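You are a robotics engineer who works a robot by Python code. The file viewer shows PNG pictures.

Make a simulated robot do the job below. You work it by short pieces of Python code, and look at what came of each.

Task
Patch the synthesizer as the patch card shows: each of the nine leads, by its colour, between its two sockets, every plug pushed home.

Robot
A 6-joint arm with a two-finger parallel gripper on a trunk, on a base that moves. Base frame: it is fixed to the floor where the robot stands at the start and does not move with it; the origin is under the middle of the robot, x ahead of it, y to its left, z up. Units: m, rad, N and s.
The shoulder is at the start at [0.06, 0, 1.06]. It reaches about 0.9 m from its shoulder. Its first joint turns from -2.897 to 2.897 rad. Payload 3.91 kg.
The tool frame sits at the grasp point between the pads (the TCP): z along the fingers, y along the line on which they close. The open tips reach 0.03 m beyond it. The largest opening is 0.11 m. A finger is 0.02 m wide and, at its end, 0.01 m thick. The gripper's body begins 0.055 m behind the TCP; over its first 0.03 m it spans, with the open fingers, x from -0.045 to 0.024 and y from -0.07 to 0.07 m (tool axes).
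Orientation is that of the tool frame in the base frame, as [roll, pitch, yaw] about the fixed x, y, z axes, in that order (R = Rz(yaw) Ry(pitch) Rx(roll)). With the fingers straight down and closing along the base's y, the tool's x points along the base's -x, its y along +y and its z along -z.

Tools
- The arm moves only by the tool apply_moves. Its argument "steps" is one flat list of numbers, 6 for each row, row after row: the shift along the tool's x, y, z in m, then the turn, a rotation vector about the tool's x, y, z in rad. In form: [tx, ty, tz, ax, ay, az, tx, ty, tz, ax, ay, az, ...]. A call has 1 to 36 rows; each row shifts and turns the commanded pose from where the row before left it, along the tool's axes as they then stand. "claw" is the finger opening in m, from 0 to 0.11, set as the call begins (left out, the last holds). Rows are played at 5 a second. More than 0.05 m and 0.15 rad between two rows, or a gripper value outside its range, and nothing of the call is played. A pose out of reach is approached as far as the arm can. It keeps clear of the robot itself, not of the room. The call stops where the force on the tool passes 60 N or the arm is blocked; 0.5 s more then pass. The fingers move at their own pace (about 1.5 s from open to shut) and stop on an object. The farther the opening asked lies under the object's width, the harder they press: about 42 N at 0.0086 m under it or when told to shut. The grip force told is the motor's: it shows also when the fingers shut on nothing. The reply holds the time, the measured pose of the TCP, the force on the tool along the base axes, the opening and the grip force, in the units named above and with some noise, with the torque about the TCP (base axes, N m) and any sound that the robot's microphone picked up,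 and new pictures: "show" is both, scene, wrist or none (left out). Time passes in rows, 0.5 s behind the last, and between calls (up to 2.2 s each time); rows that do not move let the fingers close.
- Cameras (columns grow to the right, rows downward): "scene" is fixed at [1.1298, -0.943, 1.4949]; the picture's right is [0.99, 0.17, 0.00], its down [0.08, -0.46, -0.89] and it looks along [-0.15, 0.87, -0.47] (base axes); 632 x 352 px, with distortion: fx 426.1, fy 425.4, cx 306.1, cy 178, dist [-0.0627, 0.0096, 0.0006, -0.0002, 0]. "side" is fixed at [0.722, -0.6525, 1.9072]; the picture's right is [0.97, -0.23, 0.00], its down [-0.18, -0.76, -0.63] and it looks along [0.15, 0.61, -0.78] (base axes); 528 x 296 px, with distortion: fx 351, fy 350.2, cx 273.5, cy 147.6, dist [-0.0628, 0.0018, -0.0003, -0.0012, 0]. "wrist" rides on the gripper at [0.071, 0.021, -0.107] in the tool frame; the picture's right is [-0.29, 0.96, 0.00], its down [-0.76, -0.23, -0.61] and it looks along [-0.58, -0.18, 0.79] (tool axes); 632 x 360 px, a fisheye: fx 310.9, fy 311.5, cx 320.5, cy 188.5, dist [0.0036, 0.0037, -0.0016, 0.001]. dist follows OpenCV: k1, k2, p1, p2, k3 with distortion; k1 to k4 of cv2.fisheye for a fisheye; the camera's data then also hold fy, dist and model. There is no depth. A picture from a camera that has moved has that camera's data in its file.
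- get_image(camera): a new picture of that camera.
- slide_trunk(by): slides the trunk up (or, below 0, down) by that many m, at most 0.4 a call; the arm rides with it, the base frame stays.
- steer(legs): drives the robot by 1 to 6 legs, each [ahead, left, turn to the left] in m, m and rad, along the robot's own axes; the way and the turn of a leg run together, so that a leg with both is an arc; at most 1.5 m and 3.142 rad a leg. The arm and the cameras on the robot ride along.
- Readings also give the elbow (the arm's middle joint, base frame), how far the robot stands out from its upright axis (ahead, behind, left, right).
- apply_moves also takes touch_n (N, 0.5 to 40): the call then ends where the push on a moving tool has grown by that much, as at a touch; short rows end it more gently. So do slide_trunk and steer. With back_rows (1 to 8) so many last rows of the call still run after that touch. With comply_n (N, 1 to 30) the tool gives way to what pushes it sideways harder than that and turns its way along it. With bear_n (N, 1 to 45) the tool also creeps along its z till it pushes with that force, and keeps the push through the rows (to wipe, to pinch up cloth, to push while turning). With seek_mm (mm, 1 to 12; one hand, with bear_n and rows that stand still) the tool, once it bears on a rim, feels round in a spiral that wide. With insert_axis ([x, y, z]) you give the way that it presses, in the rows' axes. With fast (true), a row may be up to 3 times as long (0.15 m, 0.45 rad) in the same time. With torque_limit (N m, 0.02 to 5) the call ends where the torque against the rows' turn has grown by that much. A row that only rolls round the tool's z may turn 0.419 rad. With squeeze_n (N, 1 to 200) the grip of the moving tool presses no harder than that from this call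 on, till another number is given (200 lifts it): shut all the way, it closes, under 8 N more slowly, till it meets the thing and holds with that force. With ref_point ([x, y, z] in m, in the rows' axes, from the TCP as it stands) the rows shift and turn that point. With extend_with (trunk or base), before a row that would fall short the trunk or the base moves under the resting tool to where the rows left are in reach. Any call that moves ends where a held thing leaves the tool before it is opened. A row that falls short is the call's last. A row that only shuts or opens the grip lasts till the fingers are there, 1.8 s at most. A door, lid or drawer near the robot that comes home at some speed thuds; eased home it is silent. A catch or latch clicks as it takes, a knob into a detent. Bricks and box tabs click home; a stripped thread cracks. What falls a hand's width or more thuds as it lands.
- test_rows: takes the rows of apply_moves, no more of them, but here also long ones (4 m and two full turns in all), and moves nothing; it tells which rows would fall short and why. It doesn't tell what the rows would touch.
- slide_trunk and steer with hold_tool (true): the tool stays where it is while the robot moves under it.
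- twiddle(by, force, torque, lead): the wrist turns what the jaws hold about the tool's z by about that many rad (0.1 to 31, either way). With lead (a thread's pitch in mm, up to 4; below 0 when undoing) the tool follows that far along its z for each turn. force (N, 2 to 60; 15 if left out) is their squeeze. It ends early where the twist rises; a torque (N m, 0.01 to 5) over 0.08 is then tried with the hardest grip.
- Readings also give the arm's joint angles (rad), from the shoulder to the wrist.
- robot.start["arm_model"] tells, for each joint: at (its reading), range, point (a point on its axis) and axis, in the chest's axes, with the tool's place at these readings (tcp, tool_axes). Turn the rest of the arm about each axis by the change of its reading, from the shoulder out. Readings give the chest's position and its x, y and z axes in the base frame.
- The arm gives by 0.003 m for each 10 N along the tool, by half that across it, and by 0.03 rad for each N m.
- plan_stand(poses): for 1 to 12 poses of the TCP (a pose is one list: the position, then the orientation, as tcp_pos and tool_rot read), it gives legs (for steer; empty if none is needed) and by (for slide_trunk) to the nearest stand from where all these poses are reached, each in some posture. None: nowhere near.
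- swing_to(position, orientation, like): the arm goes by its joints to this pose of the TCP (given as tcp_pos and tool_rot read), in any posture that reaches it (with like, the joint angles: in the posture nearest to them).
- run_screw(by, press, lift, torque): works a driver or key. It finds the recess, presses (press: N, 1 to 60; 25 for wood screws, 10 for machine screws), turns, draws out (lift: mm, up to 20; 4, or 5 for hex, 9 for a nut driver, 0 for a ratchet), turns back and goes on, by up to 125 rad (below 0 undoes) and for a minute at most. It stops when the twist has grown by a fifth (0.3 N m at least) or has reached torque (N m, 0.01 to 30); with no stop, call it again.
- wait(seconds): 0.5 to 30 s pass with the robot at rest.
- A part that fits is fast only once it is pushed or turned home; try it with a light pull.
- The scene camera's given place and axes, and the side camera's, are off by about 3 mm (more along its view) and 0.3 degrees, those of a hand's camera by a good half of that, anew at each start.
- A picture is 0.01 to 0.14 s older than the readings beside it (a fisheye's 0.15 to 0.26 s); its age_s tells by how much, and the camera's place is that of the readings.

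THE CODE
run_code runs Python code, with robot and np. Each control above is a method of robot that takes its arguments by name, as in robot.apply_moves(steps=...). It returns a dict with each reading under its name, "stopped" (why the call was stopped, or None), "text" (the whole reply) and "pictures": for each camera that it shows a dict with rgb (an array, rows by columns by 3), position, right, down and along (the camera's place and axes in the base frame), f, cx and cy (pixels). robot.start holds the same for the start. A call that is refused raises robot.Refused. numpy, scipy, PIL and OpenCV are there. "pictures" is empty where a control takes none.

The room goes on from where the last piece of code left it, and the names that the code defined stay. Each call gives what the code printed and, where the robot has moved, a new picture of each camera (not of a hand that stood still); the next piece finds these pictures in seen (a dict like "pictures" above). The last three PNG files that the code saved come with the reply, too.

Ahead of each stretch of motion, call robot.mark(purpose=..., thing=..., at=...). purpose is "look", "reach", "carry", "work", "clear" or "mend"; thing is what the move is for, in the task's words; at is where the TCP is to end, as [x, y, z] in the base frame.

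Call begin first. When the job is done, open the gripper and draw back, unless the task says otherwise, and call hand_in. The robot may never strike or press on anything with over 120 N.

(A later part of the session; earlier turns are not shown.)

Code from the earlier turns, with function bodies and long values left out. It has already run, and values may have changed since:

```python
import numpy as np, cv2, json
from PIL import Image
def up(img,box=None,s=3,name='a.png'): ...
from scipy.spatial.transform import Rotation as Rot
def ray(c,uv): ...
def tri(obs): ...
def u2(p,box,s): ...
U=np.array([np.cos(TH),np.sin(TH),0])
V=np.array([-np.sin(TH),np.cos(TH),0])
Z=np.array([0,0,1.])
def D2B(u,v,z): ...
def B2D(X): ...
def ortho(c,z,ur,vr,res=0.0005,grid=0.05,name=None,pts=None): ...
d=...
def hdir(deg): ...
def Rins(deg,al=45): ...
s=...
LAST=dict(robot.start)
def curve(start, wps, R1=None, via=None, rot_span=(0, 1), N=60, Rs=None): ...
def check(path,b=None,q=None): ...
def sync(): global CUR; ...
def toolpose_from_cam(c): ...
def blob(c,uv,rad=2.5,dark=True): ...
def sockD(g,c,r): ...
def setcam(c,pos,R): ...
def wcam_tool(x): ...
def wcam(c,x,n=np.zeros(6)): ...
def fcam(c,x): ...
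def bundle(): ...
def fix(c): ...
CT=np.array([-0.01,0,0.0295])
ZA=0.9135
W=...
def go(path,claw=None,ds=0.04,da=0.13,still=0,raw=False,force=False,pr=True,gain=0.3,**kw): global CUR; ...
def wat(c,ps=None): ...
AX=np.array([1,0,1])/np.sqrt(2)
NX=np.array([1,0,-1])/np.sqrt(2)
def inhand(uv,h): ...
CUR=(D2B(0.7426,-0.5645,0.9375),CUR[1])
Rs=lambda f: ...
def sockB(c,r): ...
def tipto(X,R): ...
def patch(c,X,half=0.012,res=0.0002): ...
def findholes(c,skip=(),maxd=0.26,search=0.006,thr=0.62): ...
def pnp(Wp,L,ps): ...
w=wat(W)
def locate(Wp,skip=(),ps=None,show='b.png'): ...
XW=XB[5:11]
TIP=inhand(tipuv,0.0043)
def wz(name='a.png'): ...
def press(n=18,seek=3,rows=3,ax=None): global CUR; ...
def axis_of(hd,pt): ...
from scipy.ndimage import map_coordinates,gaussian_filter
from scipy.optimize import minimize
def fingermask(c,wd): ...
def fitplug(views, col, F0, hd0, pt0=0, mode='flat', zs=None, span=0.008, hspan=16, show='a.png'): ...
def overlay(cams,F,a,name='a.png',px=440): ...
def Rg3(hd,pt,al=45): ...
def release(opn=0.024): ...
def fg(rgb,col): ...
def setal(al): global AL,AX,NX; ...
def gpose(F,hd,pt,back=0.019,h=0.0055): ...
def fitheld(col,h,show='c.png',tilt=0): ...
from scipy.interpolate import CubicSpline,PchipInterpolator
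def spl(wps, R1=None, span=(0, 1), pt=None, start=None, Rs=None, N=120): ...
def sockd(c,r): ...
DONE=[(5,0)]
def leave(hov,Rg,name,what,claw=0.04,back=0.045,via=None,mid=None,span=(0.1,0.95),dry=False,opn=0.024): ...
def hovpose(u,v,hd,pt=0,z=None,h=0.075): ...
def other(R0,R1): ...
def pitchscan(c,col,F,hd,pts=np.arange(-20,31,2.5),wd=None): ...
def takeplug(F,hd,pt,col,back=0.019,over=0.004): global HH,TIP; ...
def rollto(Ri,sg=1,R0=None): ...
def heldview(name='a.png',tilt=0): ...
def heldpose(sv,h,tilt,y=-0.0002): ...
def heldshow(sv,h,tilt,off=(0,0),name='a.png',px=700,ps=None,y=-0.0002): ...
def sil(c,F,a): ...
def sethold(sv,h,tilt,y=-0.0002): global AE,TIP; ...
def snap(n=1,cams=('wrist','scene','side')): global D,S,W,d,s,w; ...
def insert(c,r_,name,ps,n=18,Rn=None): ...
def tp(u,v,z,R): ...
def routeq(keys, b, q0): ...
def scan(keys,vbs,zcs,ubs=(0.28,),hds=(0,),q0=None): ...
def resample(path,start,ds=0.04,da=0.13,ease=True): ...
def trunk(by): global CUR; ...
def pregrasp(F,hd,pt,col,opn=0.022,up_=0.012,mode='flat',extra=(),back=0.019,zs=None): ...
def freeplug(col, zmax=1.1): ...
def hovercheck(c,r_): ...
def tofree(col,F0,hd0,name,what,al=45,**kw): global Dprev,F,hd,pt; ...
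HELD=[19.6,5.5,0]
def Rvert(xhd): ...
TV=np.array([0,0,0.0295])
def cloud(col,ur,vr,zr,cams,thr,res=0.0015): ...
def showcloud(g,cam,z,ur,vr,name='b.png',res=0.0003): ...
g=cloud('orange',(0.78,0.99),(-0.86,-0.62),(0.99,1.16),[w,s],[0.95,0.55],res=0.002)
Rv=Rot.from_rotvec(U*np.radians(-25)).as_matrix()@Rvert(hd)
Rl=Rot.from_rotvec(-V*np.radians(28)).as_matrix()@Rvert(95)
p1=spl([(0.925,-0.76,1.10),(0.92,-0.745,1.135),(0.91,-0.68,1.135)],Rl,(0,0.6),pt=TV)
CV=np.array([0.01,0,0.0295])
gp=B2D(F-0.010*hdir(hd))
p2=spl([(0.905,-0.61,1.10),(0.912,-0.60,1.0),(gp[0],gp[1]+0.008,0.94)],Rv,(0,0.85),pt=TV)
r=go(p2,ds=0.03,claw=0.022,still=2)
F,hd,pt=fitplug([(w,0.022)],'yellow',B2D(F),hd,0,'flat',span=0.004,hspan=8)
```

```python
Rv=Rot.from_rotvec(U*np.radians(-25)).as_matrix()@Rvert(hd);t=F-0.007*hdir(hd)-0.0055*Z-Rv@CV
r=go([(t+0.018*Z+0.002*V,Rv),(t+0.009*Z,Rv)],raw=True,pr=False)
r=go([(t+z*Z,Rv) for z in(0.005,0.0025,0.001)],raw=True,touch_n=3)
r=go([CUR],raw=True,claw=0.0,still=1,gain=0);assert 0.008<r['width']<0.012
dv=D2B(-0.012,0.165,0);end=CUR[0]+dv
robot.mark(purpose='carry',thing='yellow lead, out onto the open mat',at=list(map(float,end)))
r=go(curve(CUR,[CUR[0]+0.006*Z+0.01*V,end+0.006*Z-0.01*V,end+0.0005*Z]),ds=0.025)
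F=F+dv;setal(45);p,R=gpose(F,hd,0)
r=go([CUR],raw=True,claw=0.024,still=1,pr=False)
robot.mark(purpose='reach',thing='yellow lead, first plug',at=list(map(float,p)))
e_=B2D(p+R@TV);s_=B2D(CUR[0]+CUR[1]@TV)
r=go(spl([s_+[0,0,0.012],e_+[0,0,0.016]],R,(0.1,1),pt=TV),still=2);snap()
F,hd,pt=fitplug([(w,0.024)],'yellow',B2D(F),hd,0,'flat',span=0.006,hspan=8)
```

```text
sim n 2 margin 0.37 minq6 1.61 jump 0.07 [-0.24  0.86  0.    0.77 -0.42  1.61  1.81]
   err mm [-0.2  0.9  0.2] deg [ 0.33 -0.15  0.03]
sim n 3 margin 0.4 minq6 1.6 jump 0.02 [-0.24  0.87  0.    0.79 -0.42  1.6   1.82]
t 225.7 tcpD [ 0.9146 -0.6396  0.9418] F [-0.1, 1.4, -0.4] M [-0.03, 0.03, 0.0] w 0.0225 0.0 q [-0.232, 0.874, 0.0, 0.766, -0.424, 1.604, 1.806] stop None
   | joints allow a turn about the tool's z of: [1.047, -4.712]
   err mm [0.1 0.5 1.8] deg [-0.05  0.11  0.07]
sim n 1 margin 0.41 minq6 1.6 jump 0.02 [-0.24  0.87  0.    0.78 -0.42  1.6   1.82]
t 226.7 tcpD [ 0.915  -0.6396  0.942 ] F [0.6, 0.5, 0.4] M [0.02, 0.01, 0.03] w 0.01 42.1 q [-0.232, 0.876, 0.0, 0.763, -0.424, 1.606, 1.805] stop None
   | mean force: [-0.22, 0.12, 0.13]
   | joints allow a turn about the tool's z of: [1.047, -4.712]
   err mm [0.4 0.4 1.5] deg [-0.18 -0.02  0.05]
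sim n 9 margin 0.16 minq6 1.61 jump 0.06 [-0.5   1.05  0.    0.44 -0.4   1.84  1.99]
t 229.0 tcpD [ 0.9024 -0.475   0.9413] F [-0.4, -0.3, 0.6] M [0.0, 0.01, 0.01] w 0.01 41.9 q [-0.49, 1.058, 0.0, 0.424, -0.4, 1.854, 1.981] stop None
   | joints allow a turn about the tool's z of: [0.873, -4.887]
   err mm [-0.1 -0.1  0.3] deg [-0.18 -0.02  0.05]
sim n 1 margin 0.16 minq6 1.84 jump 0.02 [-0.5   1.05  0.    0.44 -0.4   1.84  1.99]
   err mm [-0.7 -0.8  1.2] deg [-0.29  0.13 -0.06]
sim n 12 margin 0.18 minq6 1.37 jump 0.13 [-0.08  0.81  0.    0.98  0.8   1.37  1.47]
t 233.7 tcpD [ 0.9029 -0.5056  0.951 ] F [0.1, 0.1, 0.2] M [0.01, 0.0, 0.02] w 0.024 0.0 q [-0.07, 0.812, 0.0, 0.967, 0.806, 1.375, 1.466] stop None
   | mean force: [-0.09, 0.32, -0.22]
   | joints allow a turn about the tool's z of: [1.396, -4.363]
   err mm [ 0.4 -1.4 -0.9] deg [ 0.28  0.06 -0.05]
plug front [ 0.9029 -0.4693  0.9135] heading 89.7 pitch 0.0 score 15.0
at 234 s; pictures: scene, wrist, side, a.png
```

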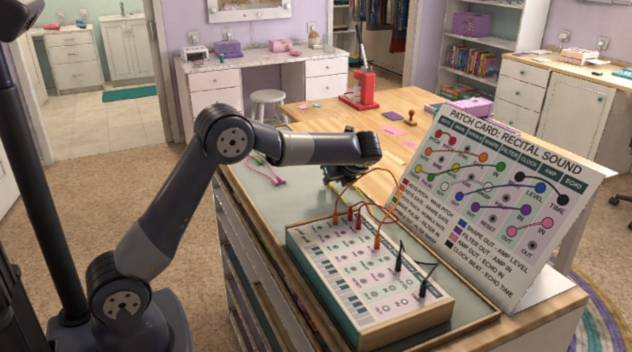

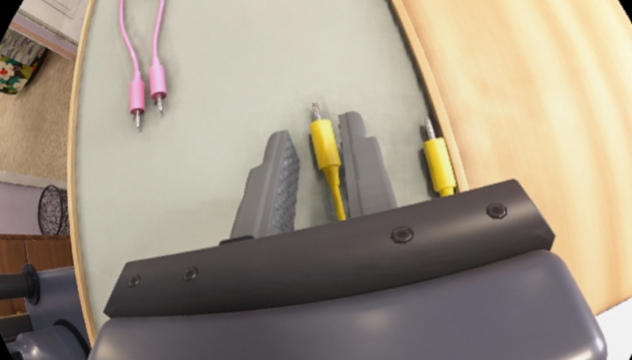

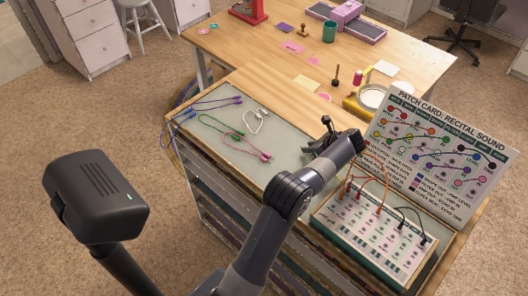

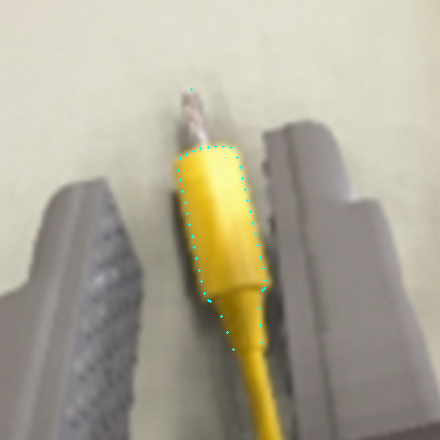

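```python
def fitheld(col,h,show='c.png',tilt=0):
    global HELD
    wt=wcam_tool(XW);wt['rgb']=W['rgb'];f=gaussian_filter(fg(W['rgb'],col),0.6);m=fingermask(wt,0.0098).astype(np.float32)
    def par(x):
        a=AX*np.cos(tilt)+NX*np.sin(tilt)+np.array([0,x[2]*0.03,0]);a/=np.linalg.norm(a);return CT+h*NX+np.array([0,x[1]*0.001,0])+a*(0.019+x[0]*0.001),a
    def cost(x):
        F,a=par(x);uv,n=sil(wt,F,a);i=uv-n;o=uv+n
        g=(map_coordinates(f,[i[:,1],i[:,0]],order=1)-map_coordinates(f,[o[:,1],o[:,0]],order=1))*(1-map_coordinates(m,[i[:,1],i[:,0]],order=1))
        return -np.tanh(g/0.6).sum()+0.5*(x[1]+0.4)**2+0.5*x[2]**2
    o=min((minimize(cost,[a,-0.4,0],method='Nelder-Mead',options=dict(initial_simplex=np.vstack([[a,-0.4,0],np.array([a,-0.4,0])+np.eye(3)*0.7]))) for a in(-4,-2,0,2,4)),key=lambda o:o.fun)
    F,a=par(o.x);print('held: front %.1f mm, y %.2f mm, yaw %.1f deg, score %.1f'%(19+o.x[0],o.x[1],np.degrees(o.x[2]*0.03),-o.fun))
    if show: overlay([wt],F,a,show)
    HELD=[19+o.x[0]-0.2,5.5,0];sethold(*HELD);return TIP
assert takeplug(F,hd,0,'yellow') and 0.009<LAST['width']<0.0115
Ri=Rins(0,AE)
path=spl([(0.895,-0.42,0.95),(0.86,-0.40,1.08),(0.80,-0.45,1.235)],Ri,(0.2,1))
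robot.mark(purpose='carry',thing='yellow lead, first plug to WOBBLE RATE',at=list(map(float,sockB(2,1)-Ri@TIP)))
r=go(path,da=0.14,ds=0.035,still=1);snap();off=freeplug('yellow')
```

```text
sim n 9 margin 0.66 minq6 1.33 jump 0.03 [-0.08  0.82  0.    1.01  0.81  1.33  1.44]
t 235.8 tcpD [ 0.9017 -0.5026  0.9364] F [0.3, 0.0, 0.0] M [-0.02, 0.01, 0.02] w 0.024 0.1 q [-0.075, 0.826, 0.0, 0.99, 0.812, 1.347, 1.443] stop stopped in row 7: the force on the tool changed by as much as was asked; the commanded pose now lies on the row's line, as far along as the tool got
   | joints allow a turn about the tool's z of: [1.571, -4.363]
   | stopped in row 7: the force on the tool changed by as much as was asked; the commanded pose now lies on the row's line, as far along as the tool got
   err mm [-1.1 -0.5  4. ] deg [0.23 0.03 0.08]
touch at mm 0.47042592799562133
sim n 1 margin 0.67 minq6 1.34 jump 0.02 [-0.08  0.82  0.    1.01  0.81  1.34  1.44]
t 236.8 tcpD [ 0.9038 -0.5007  0.9372] F [-0.5, 1.0, -0.2] M [0.02, 0.01, 0.02] w 0.0099 42.4 q [-0.075, 0.829, 0.0, 0.983, 0.812, 1.349, 1.447] stop None
   | mean force: [0.09, -0.25, 0.34]
   | joints allow a turn about the tool's z of: [1.571, -4.363]
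   err mm [1.3 1.9 0.8] deg [ 0.04 -0.01  0.04]
held: front 18.6 mm, y -0.06 mm, yaw 0.6 deg, score 5.3
sim n 19 margin 0.32 minq6 1.34 jump 0.09 [-0.69  0.28  0.    0.76 -0.47  1.46  0.58]
t 241.7 tcpD [ 0.7779 -0.4472  1.2812] F [0.3, 0.4, -0.8] M [-0.02, 0.04, -0.01] w 0.0099 42.4 q [-0.681, 0.291, 0.0, 0.744, -0.459, 1.456, 0.574] stop None
   | joints allow a turn about the tool's z of: [2.443, -3.491]
   err mm [0.3 2.6 0.2] deg [ 0.08  0.15 -0.09]
free plug [ 0.9281 -0.4712  1.0161] offset from held tip [ 0.128 -0.022 -0.219]
at 244 s; pictures: scene, wrist, side, c.png, a.png
```

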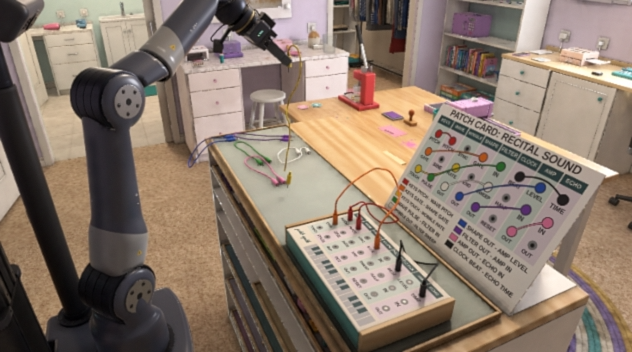

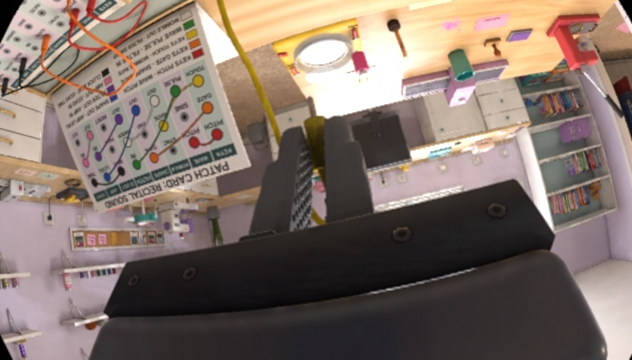

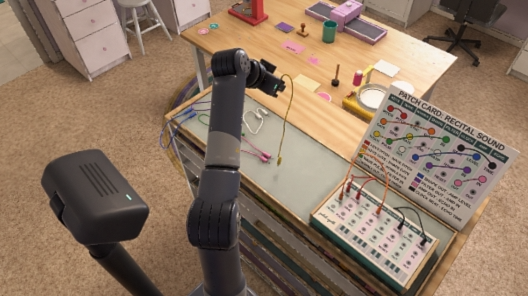

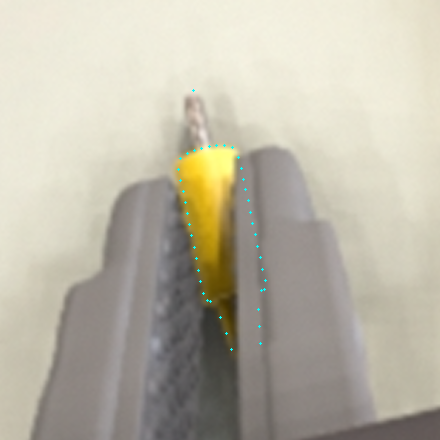

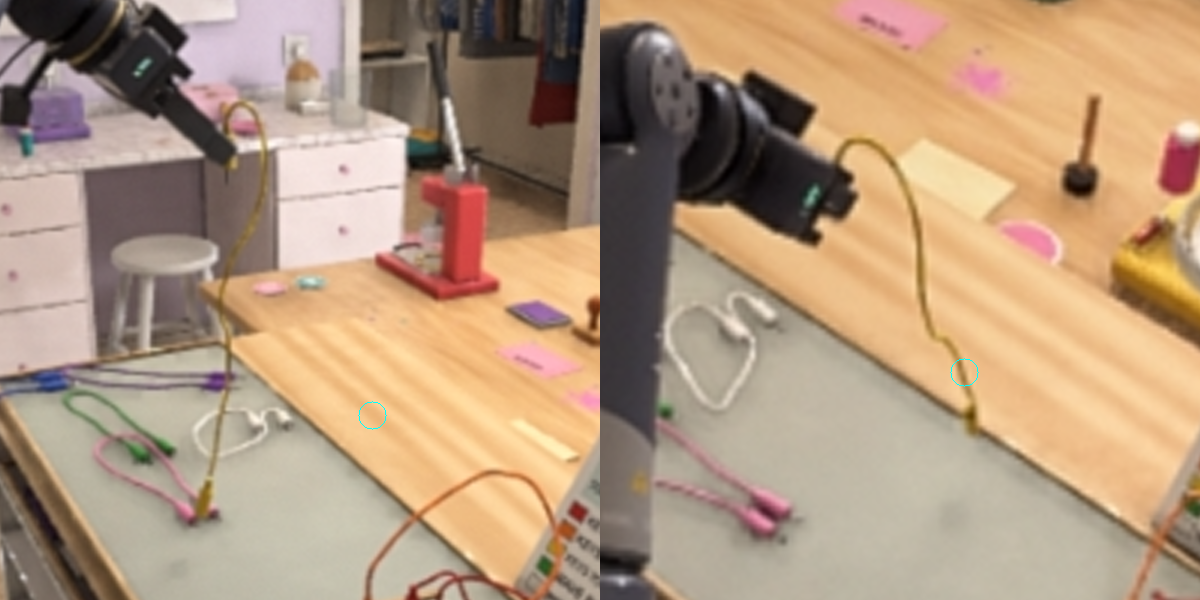

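```python
snap(cams=('scene','side'));print([B2D(tri([(s,a),(d,b_)])[0]) for a,b_ in []])
sk=sockd(2,1)
p1=spl([(0.815,-0.425,1.22),(0.818,-0.425,1.19),(0.812,-0.44,1.15)],Ri,(0,0.5))
p2=spl([(0.785,-0.52,1.085),(0.745,-0.67,1.03),(0.755,-0.765,1.005),sk+[-0.008,0.002,0.022],sk+[0,0,0.007]],start=p1[-1])
pa=resample(p1,CUR,ds=0.016,ease=False)+resample(p2,p1[-1],ds=0.026)[1:]
r=go(pa,raw=True,still=2);ps=hovercheck(2,1)
```

```text
[]
sim n 25 margin 0.55 minq6 0.52 jump 0.17 [ 0.3   0.08  0.    1.82  0.44  0.52 -0.61]
t 254.5 tcpD [ 0.7802 -0.7827  1.0059] F [-0.5, 0.0, 0.4] M [-0.01, 0.02, 0.01] w 0.0099 41.9 q [0.305, 0.098, 0.0, 1.803, 0.452, 0.525, -0.62] stop None
   | mean force: [-0.23, -0.07, -0.31]
   | joints allow a turn about the tool's z of: [3.491, -2.269]
   err mm [ 1.2  0.5 -0.6] deg [0.21 0.03 0.01]
pnp n 12 shift mm [-0.03  0.4  -0.14] rot deg [0.23 0.03 0.11] res [0.2 0.2 0.1 0.2 0.2 0.4 0.1 0.2 0.1 0.1 0.2 0.1]
pnp n 15 shift mm [ 0.11  0.53 -0.3 ] rot deg [0.13 0.   0.01] res [0.6 0.3 0.4 0.1 0.3 0.7 0.1 0.7 0.  0.1 0.1 0.1 0.  0.1 0.1]
tip-socket mm [0.4901 0.8422 6.5225]
at 257 s; pictures: scene, wrist, side, b.png, a.png
```

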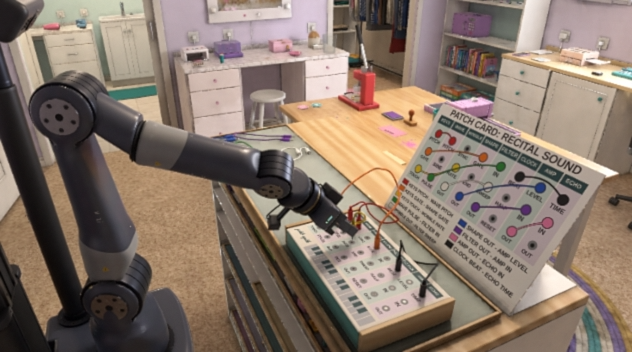

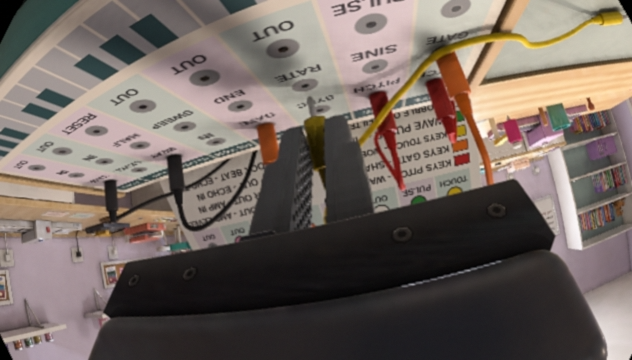

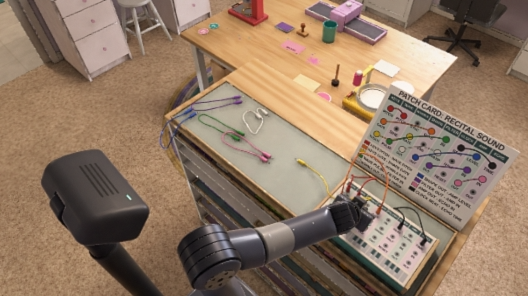

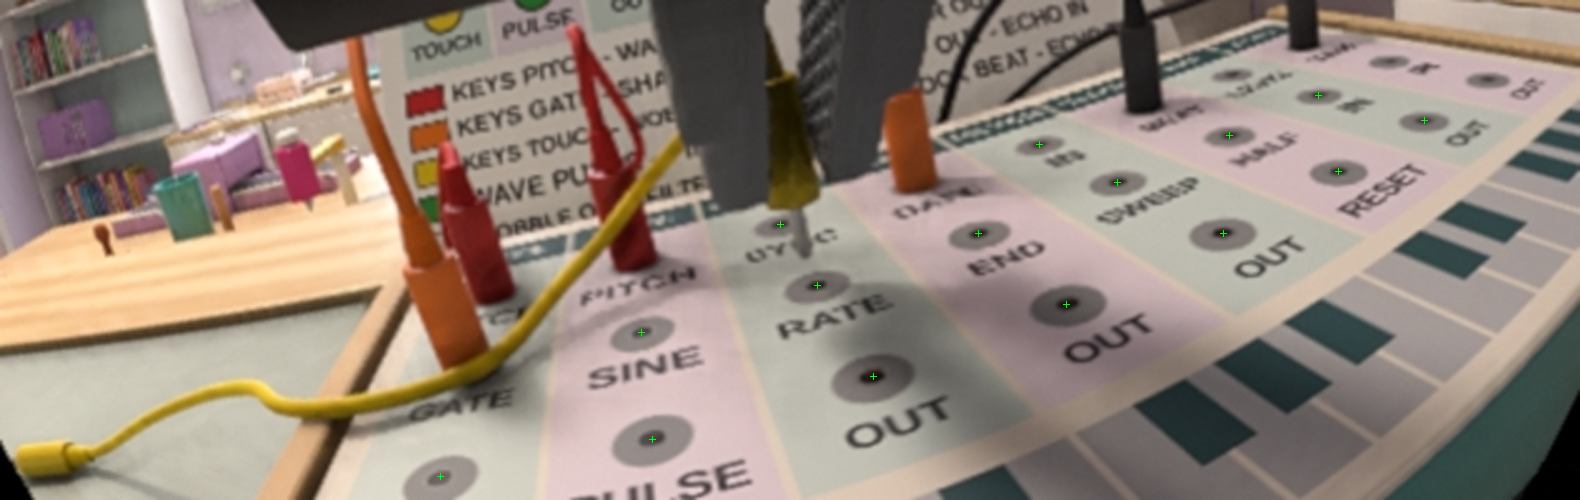

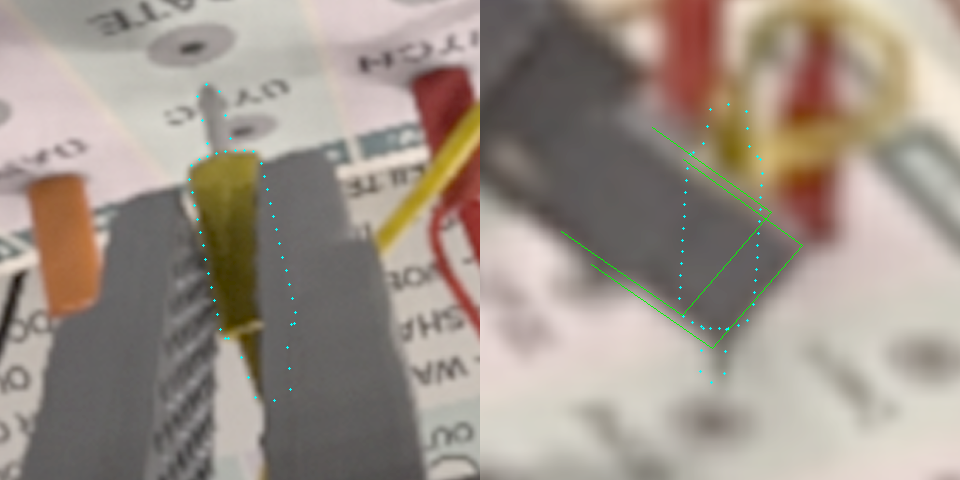

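```python
r=insert(2,1,'yellow plug into WOBBLE RATE',ps)
ortho(d,ZA,(0.68,0.97),(-0.75,-0.35),0.0005,grid=0.025,name='a.png')
```

```text
sim n 2 margin 0.82 minq6 0.5 jump 0.02 [ 0.31  0.09  0.    1.83  0.46  0.5  -0.64]
   err mm [0.5 0.9 0.8] deg [-0.11  0.26 -0.19]
t 263.3 tcpD [ 0.7767 -0.7839  0.9835] F [-1.9, -0.8, -0.3] M [-0.01, 0.04, 0.02] w 0.0102 41.7 q [0.328, 0.113, 0.0, 1.899, 0.728, 0.396, -0.915] stop stopped in row 3: it sank and bears again, or is held from two sides; the commanded pose is now the measured one
   | mean force: [-1.0, -0.09, 7.02]
   | joints allow a turn about the tool's z of: [3.84, -2.094]
   | the tool went since the first touch: [-0.0011, -0.0009, -0.0081]
   | heard: snap
   | stopped in row 3: it sank and bears again, or is held from two sides; the commanded pose is now the measured one
moved mm [ -2.6319  -0.8963 -17.6   ]
pnp n 3 shift mm [ 0.03  0.65 -0.25] rot deg [-0.17  0.   -0.28] res [0.1 0.2 0.1]
pnp n 4 shift mm [ 0.01  0.76 -0.24] rot deg [-0.21 -0.11 -0.39] res [0.1 0.2 0.1 0. ]
tip-socket mm [  1.1864   0.0933 -14.4285]
at 263 s; pictures: scene, wrist, side, a.png
```

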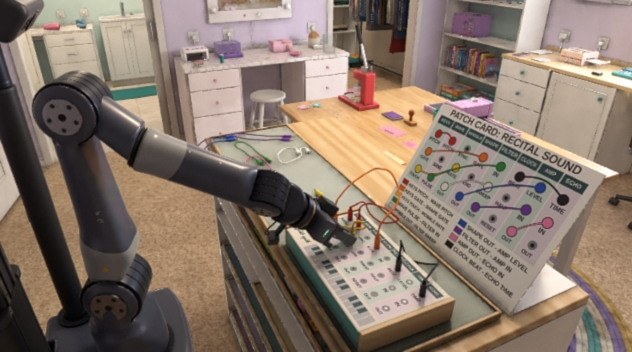

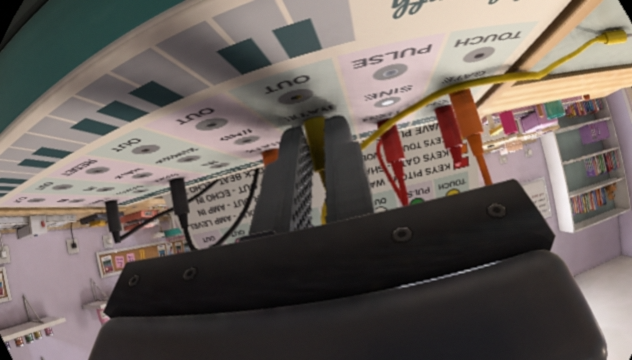

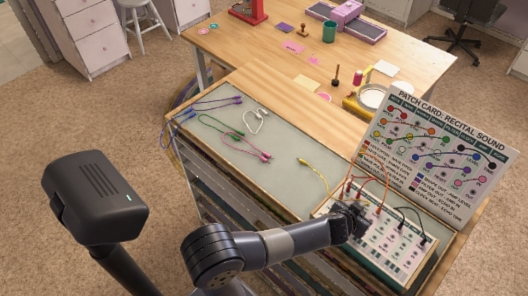

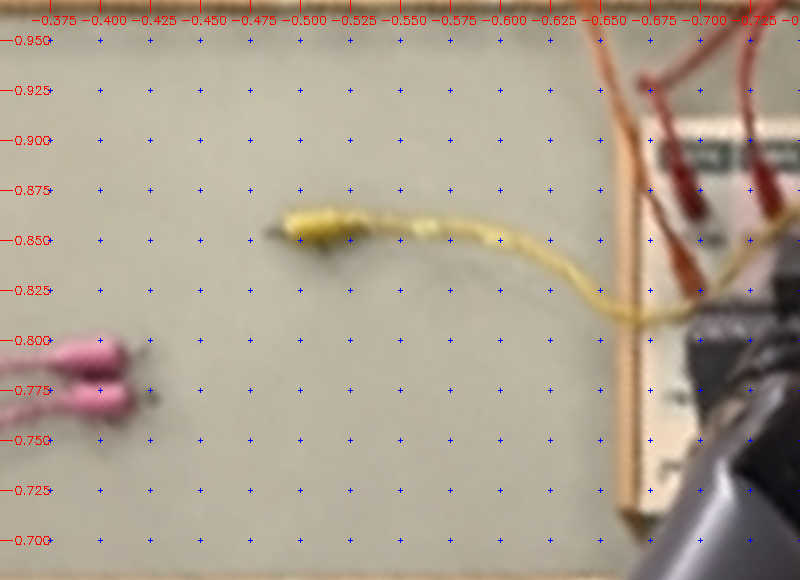

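```python
tofree('yellow',(0.856,-0.494),97,'yellow lead, second plug','yellow plug in WOBBLE RATE',al=43,mid=[CUR[0]-0.08*CUR[1][:,2]+0.04*Z,D2B(0.72,-0.52,1.12),D2B(0.85,-0.52,1.08)])
```

```text
plug front [ 0.8532 -0.4979  0.9135] heading 96.4 pitch 0.0 score 12.3
sim n 21 margin 0.43 minq6 0.42 jump 0.29 [-0.05  0.67  0.    1.01  0.75  1.54  1.44]
sim n 1 margin 0.74 minq6 0.39 jump 0.02 [ 0.32  0.1   0.    1.91  0.73  0.39 -0.91]
   err mm [ 2.1 -0.2  0.1] deg [-0.03 -0.02 -0.04]
sim n 21 margin 0.43 minq6 0.42 jump 0.29 [-0.05  0.67  0.    1.01  0.75  1.54  1.44]
t 269.4 tcpD [ 0.8562 -0.5304  1.0123] F [-0.3, -1.1, 0.4] M [0.0, 0.04, 0.0] w 0.0401 0.1 q [-0.04, 0.675, 0.0, 0.998, 0.747, 1.548, 1.445] stop None
   | joints allow a turn about the tool's z of: [1.571, -4.363]
   err mm [-0.5 -0.9  0.9] deg [-0.12  0.1   0.04]
plug front [ 0.8537 -0.4972  0.9135] heading 96.5 pitch 0.0 score 13.1
[[2.5, 17.1, 0.42, 0.29], [0.0, 17.06, 0.39, 0.02], [5.0, 17.02, 0.35, 0.45], [-2.5, 16.96, 0.47, -0.19]]
[[2.5, 15.01, 0.15, 0.36], [5.0, 15.0, 0.17, 0.51], [0.0, 14.97, 0.15, 0.33], [7.5, 14.95, 0.19, 0.68]]
at 269 s; pictures: scene, wrist, side, a.png
```

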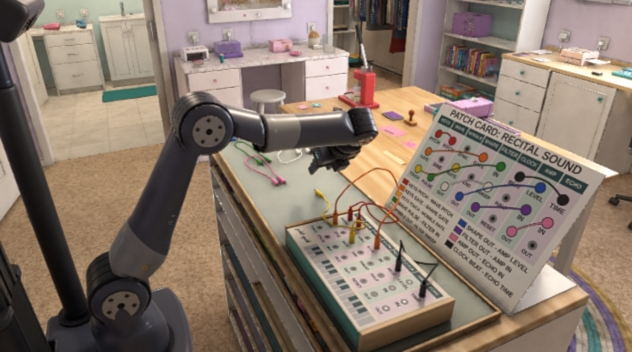

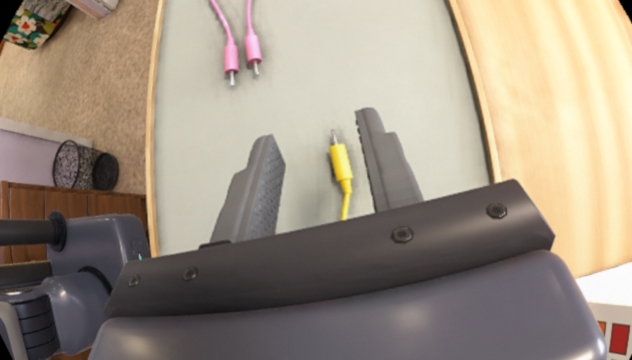

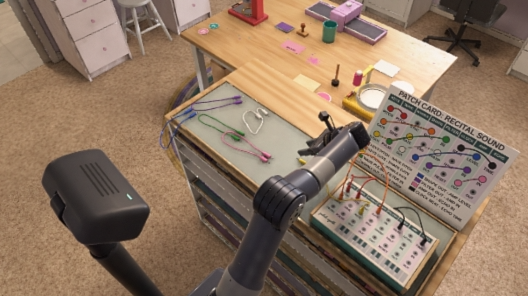

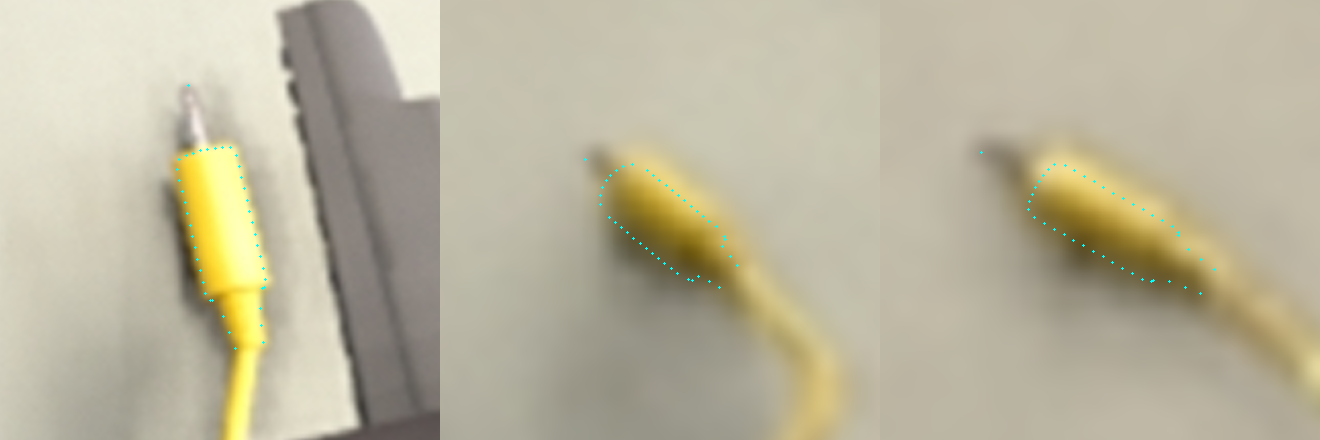

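```python
F,hd,pt=pregrasp(F,hd,0,'yellow');print(takeplug(F,hd,0,'yellow'))
```

```text
sim n 5 margin 0.48 minq6 1.42 jump 0.04 [-0.05  0.72  0.    1.12  0.76  1.42  1.33]
   err mm [-0.  -0.9 -0.1] deg [-0.15  0.13 -0.07]
plug front [ 0.8542 -0.4964  0.9135] heading 95.8 pitch 0.0 score 13.9
sim n 9 margin 0.61 minq6 1.38 jump 0.03 [-0.05  0.73  0.    1.15  0.77  1.38  1.31]
t 272.8 tcpD [ 0.8582 -0.5279  0.9362] F [0.2, 1.2, -0.6] M [-0.01, 0.01, 0.0] w 0.0221 0.1 q [-0.044, 0.74, 0.0, 1.122, 0.761, 1.405, 1.326] stop stopped in row 7: the force on the tool changed by as much as was asked; the commanded pose now lies on the row's line, as far along as the tool got
   | joints allow a turn about the tool's z of: [1.571, -4.189]
   | stopped in row 7: the force on the tool changed by as much as was asked; the commanded pose now lies on the row's line, as far along as the tool got
   err mm [0.8 0.2 3.3] deg [-0.21  0.13  0.07]
touch at mm -0.21169882229010728
sim n 1 margin 0.62 minq6 1.39 jump 0.02 [-0.05  0.73  0.    1.14  0.76  1.39  1.32]
t 273.5 tcpD [ 0.8589 -0.5289  0.9369] F [-1.1, -0.1, -0.3] M [-0.01, 0.01, 0.0] w 0.0103 42.4 q [-0.04, 0.74, 0.0, 1.122, 0.768, 1.405, 1.319] stop None
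   | mean force: [-0.2, -0.38, 0.38]
   | joints allow a turn about the tool's z of: [1.571, -4.189]
   err mm [ 1.2 -0.8  0.7] deg [0.25 0.14 0.03]
held: front 18.8 mm, y -0.07 mm, yaw 1.0 deg, score 5.4
True
at 274 s; pictures: scene, wrist, side, a.png, c.png
```

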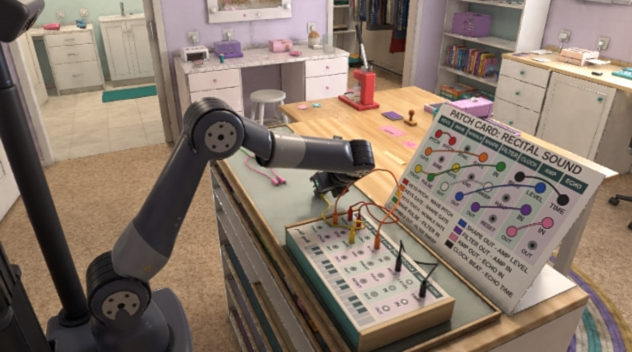

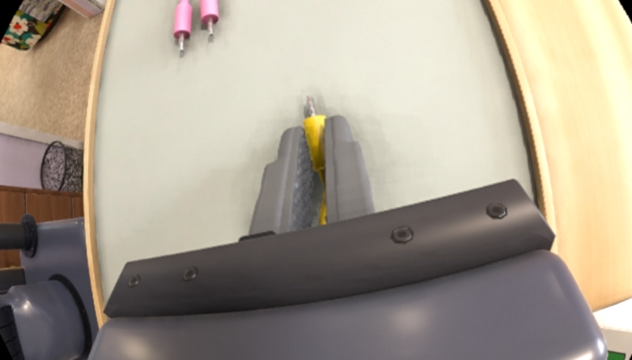

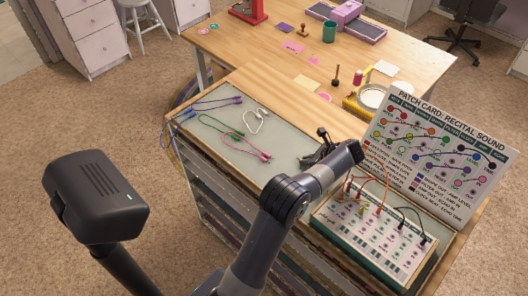

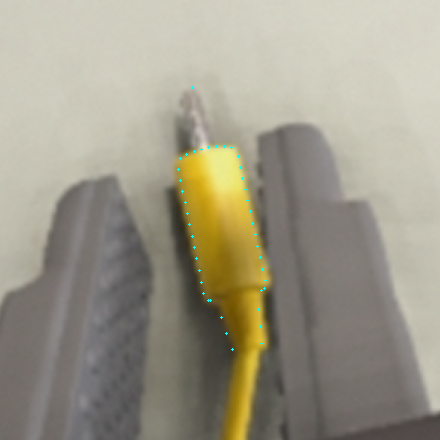

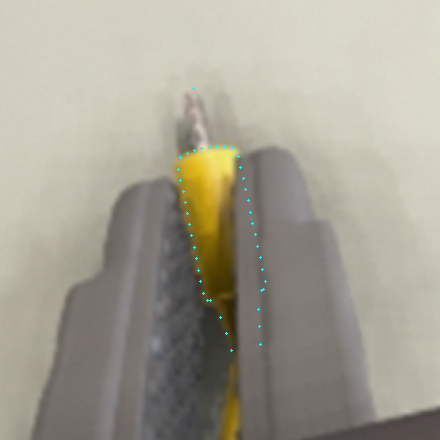

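```python
Ri=Rins(0,AE);sk=sockd(0,2)
path=spl([(0.848,-0.50,0.965),(0.83,-0.555,0.99),(0.765,-0.585,0.985),(0.727,-0.65,0.985),(0.738,-0.70,0.98),sk+[-0.003,0,0.018],sk+[0,0,0.007]],Ri,(0.06,0.5))
robot.mark(purpose='carry',thing='yellow lead, second plug to KEYS TOUCH',at=list(map(float,path[-1][0])))
r=go(path,ds=0.025,still=2);ps=hovercheck(0,2)
```

```text
sim n 26 margin 0.56 minq6 0.42 jump 0.21 [ 0.06 -0.07  0.    1.98  0.12  0.42 -0.16]
t 279.8 tcpD [ 0.7409 -0.7067  1.0071] F [0.5, 0.3, -0.5] M [-0.01, 0.01, -0.01] w 0.0102 41.6 q [0.079, -0.063, 0.0, 1.965, 0.162, 0.424, -0.202] stop None
   | mean force: [-0.1, 0.46, 0.05]
   | joints allow a turn about the tool's z of: [3.142, -2.793]
   err mm [0.3 0.3 1.4] deg [ 0.3   0.01 -0.02]
pnp n 2 shift mm [-1.45  0.66  1.53] rot deg [-0.  0. -0.] res [0. 0.]
pnp n 5 shift mm [-1.37  0.42  1.42] rot deg [ 0.22 -0.11  0.01] res [0.  0.1 0.2 0.2 0.5]
tip-socket mm [-1.1686  0.7494  8.891 ]
at 280 s; pictures: scene, wrist, side, b.png, a.png
```

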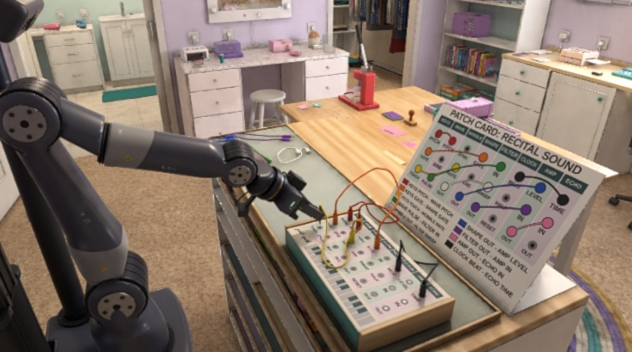

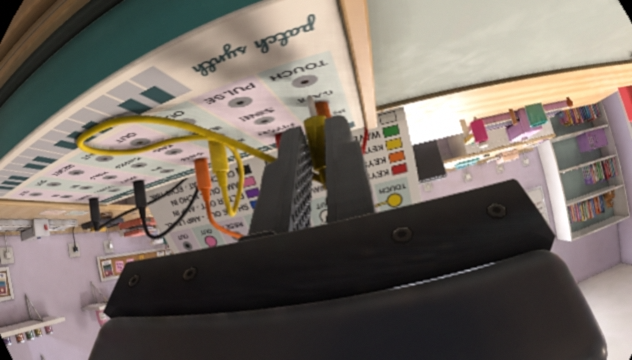

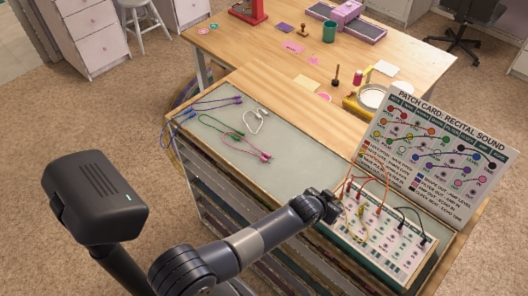

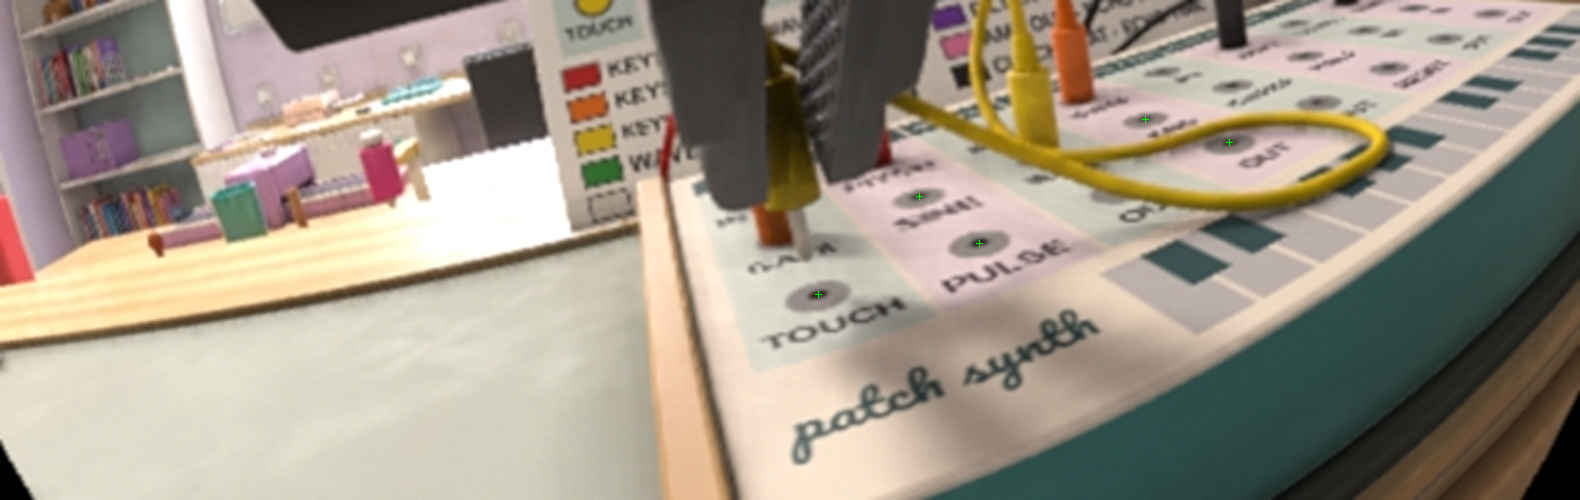

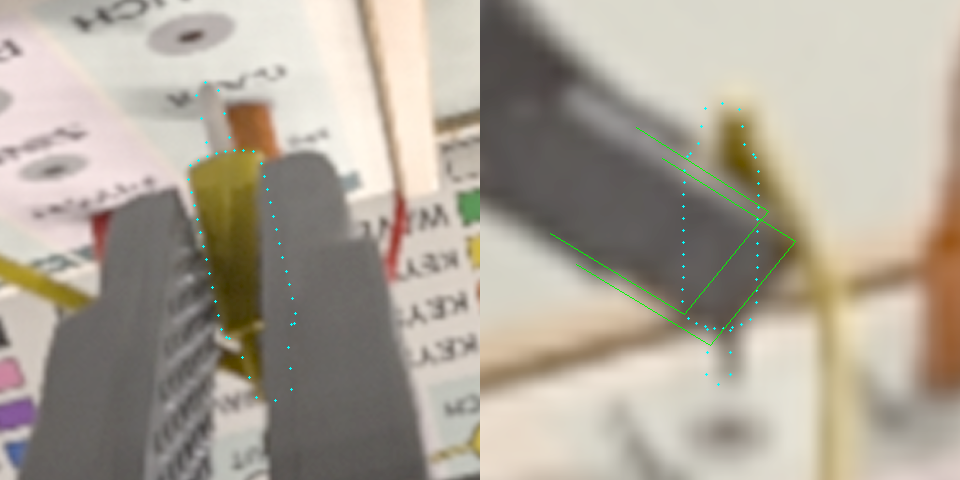

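```python
r=insert(0,2,'yellow plug into KEYS TOUCH',ps)
def cloudview(col,cams,thr,ur=(0.66,0.90),vr=(-0.95,-0.66),zr=(0.952,1.10),name='b.png'):
    g=cloud(col,ur,vr,zr,cams,thr);showcloud(g,d,0.956,(ur[0],ur[1]+0.04),(vr[0],vr[1]+0.02),name);return g
a=cv2.resize(S['rgb'][190:300,290:410],None,fx=6,fy=6,interpolation=cv2.INTER_CUBIC);b=cv2.resize(D['rgb'][175:257,320:410],None,fx=660/82,fy=660/82,interpolation=cv2.INTER_CUBIC)
Image.fromarray(np.hstack([a,b])).save('a.png')
```

```text
sim n 2 margin 0.66 minq6 0.39 jump 0.03 [ 0.07 -0.06  0.    1.99  0.14  0.39 -0.18]
   err mm [ 1.7 -0.1  0.2] deg [0.24 0.03 0.03]
t 293.4 tcpD [ 0.7401 -0.7054  0.9839] F [-2.7, -1.2, 1.5] M [0.01, 0.01, -0.02] w 0.0102 41.6 q [0.047, -0.04, 0.0, 2.065, 0.051, 0.223, -0.073] stop stopped in row 3: it sank and bears again, or is held from two sides; the commanded pose is now the measured one
   | mean force: [-0.56, -0.94, 7.98]
   | joints allow a turn about the tool's z of: [3.142, -2.967]
   | the tool went since the first touch: [-0.0031, -0.0003, -0.0151]
   | heard: snap
   | stopped in row 3: it sank and bears again, or is held from two sides; the commanded pose is now the measured one
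moved mm [ -3.4471   2.4015 -14.    ]
no pnp operands could not be broadcast together with shapes (1,0) (3,)
at 293 s; pictures: scene, wrist, side, a.png
```

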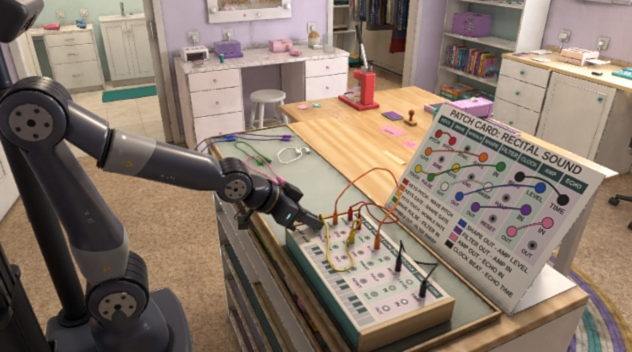

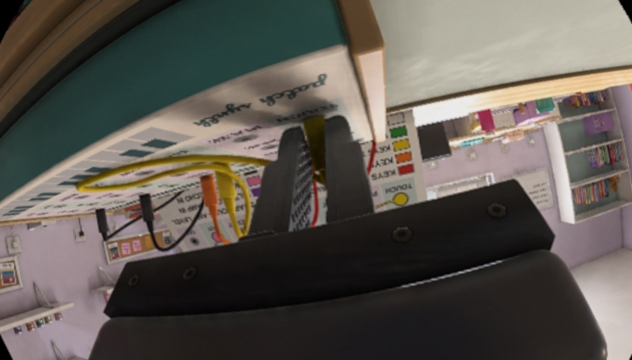

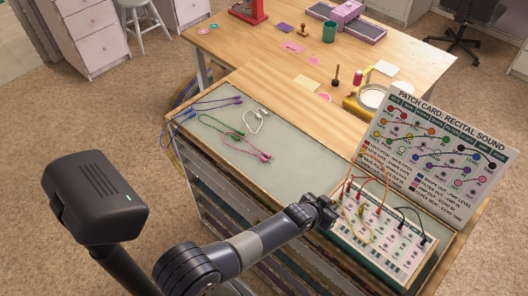

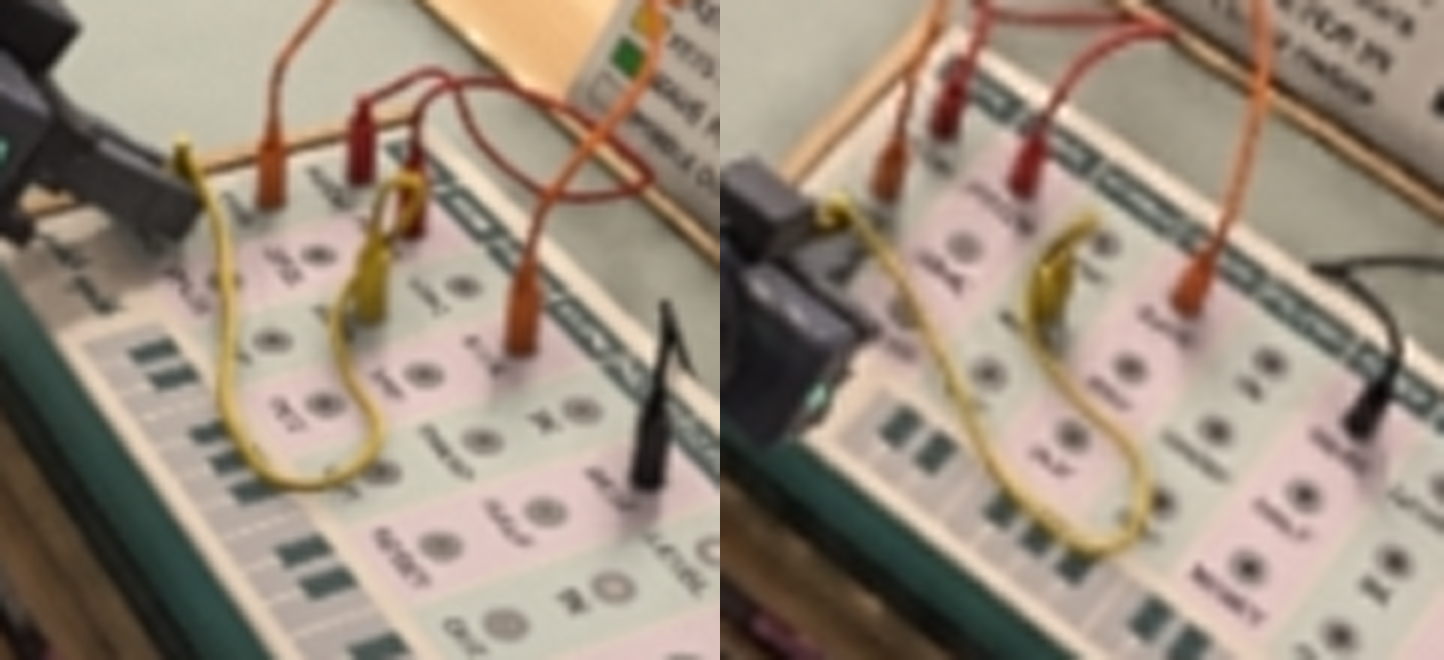

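```python
def curve3(pa,ca,pb,cb,n=200):
    # match two traced polylines of one cable by their rays; returns 3D points in the desk frame
    def dens(p):
        p=np.array(p,float);t=np.r_[0,np.cumsum(np.linalg.norm(np.diff(p,axis=0),axis=1))];return CubicSpline(t/t[-1],p)(np.linspace(0,1,n))
    A=ray(ca,dens(pa));B_=ray(cb,dens(pb));o=cb['position']-ca['position'];cr=np.cross(A[:,None],B_[None]);E=np.abs(cr@o)/np.linalg.norm(cr,axis=2)
    Dm=np.full((n+1,n+1),1e9);Dm[0,0]=0
    for i in range(n):
        for j in range(n): Dm[i+1,j+1]=E[i,j]+min(Dm[i,j],Dm[i,j+1]+2e-4,Dm[i+1,j]+2e-4)
    i=j=n;M=[]
    while i>0 and j>0:
        M.append((i-1,j-1));k=np.argmin([Dm[i-1,j-1],Dm[i-1,j]+2e-4,Dm[i,j-1]+2e-4]);i,j=[(i-1,j-1),(i-1,j),(i,j-1)][k]
    out=[]
    for i,j in M[::-1]:
        t=np.linalg.lstsq(np.stack([A[i],-B_[j]],1),o,rcond=None)[0];out.append(B2D((ca['position']+t[0]*A[i]+cb['position']+t[1]*B_[j])/2))
    return np.array(out)
pa=[u2(p,(290,190),6) for p in [(183,150),(213,205),(229,280),(226,360),(227,420),(252,468),(300,486),(350,474),(378,440),(366,405),(342,355),(341,310),(358,278)]]
pb=[u2((p[0]-720,p[1]),(320,175),660/82) for p in [(843,208),(888,265),(930,340),(965,412),(1000,478),(1055,530),(1100,548),(1136,528),(1144,482),(1118,440),(1068,385),(1036,335),(1030,290)]]
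C3=curve3(pa,s,pb,d);print(C3[::14].round(4))
```

```text
[[ 0.7645 -0.7086  0.9873]
 [ 0.7711 -0.715   0.972 ]
 [ 0.7693 -0.7314  0.9637]
 [ 0.7637 -0.7491  0.957 ]
 [ 0.7545 -0.7673  0.9561]
 [ 0.7449 -0.7849  0.9544]
 [ 0.7355 -0.8024  0.9531]
 [ 0.7281 -0.8207  0.9552]
 [ 0.7315 -0.8316  0.9456]
 [ 0.7322 -0.8508  0.9527]
 [ 0.7446 -0.8588  0.9547]
 [ 0.7622 -0.8538  0.9553]
 [ 0.7749 -0.8365  0.9504]
 [ 0.7746 -0.8224  0.957 ]
 [ 0.7792 -0.8036  0.9573]
 [ 0.7885 -0.7855  0.9575]]
at 293 s; pictures: none, as the robot has not moved
```

```python
Rv=Rvert(180);hov=D2B(0.745,-0.859,0.99)-Rv@TV
leave(hov,Rv,'slack of the yellow lead','yellow plug in KEYS TOUCH',claw=0.03,back=0.04,mid=[CUR[0]-0.07*CUR[1][:,2]+0.02*Z,hov+0.05*Z],span=(0.15,0.95))
ps,L=locate(W,skip=DONE,show=None);dl=CUR[0]-ps[0]
ortho(wat(W,ps),0.955,(0.69,0.81),(-0.92,-0.78),0.0002,grid=0.01,name='b.png')
```

```text
sim n 11 margin 0.47 minq6 0.27 jump 0.19 [ 0.39  0.37  0.    1.26 -0.    1.51 -0.4 ]
sim n 1 margin 0.58 minq6 0.23 jump 0.06 [ 0.03 -0.05  0.    2.08 -0.    0.23 -0.01]
   err mm [ 1.2 -0.4 -0.7] deg [-0.06  0.03  0.13]
sim n 11 margin 0.47 minq6 0.27 jump 0.19 [ 0.39  0.37  0.    1.26 -0.    1.51 -0.4 ]
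t 296.8 tcpD [ 0.7443 -0.8607  1.0179] F [0.4, 0.2, 0.1] M [-0.01, 0.0, 0.0] w 0.0302 0.0 q [0.394, 0.386, 0.0, 1.243, 0.0, 1.515, -0.4] stop None
   | joints allow a turn about the tool's z of: [3.316, -2.618]
   err mm [-0.7 -1.7 -1.6] deg [-0.12  0.12 -0.06]
pnp n 5 shift mm [-0.42  0.12 -0.9 ] rot deg [-0.06  0.06  0.02] res [0.  0.1 0.1 0.1 0.1]
pnp n 5 shift mm [-0.44  0.09 -0.86] rot deg [-0.02  0.05  0.  ] res [0.  0.  0.1 0.1 0.1]
at 297 s; pictures: scene, wrist, side, b.png
```

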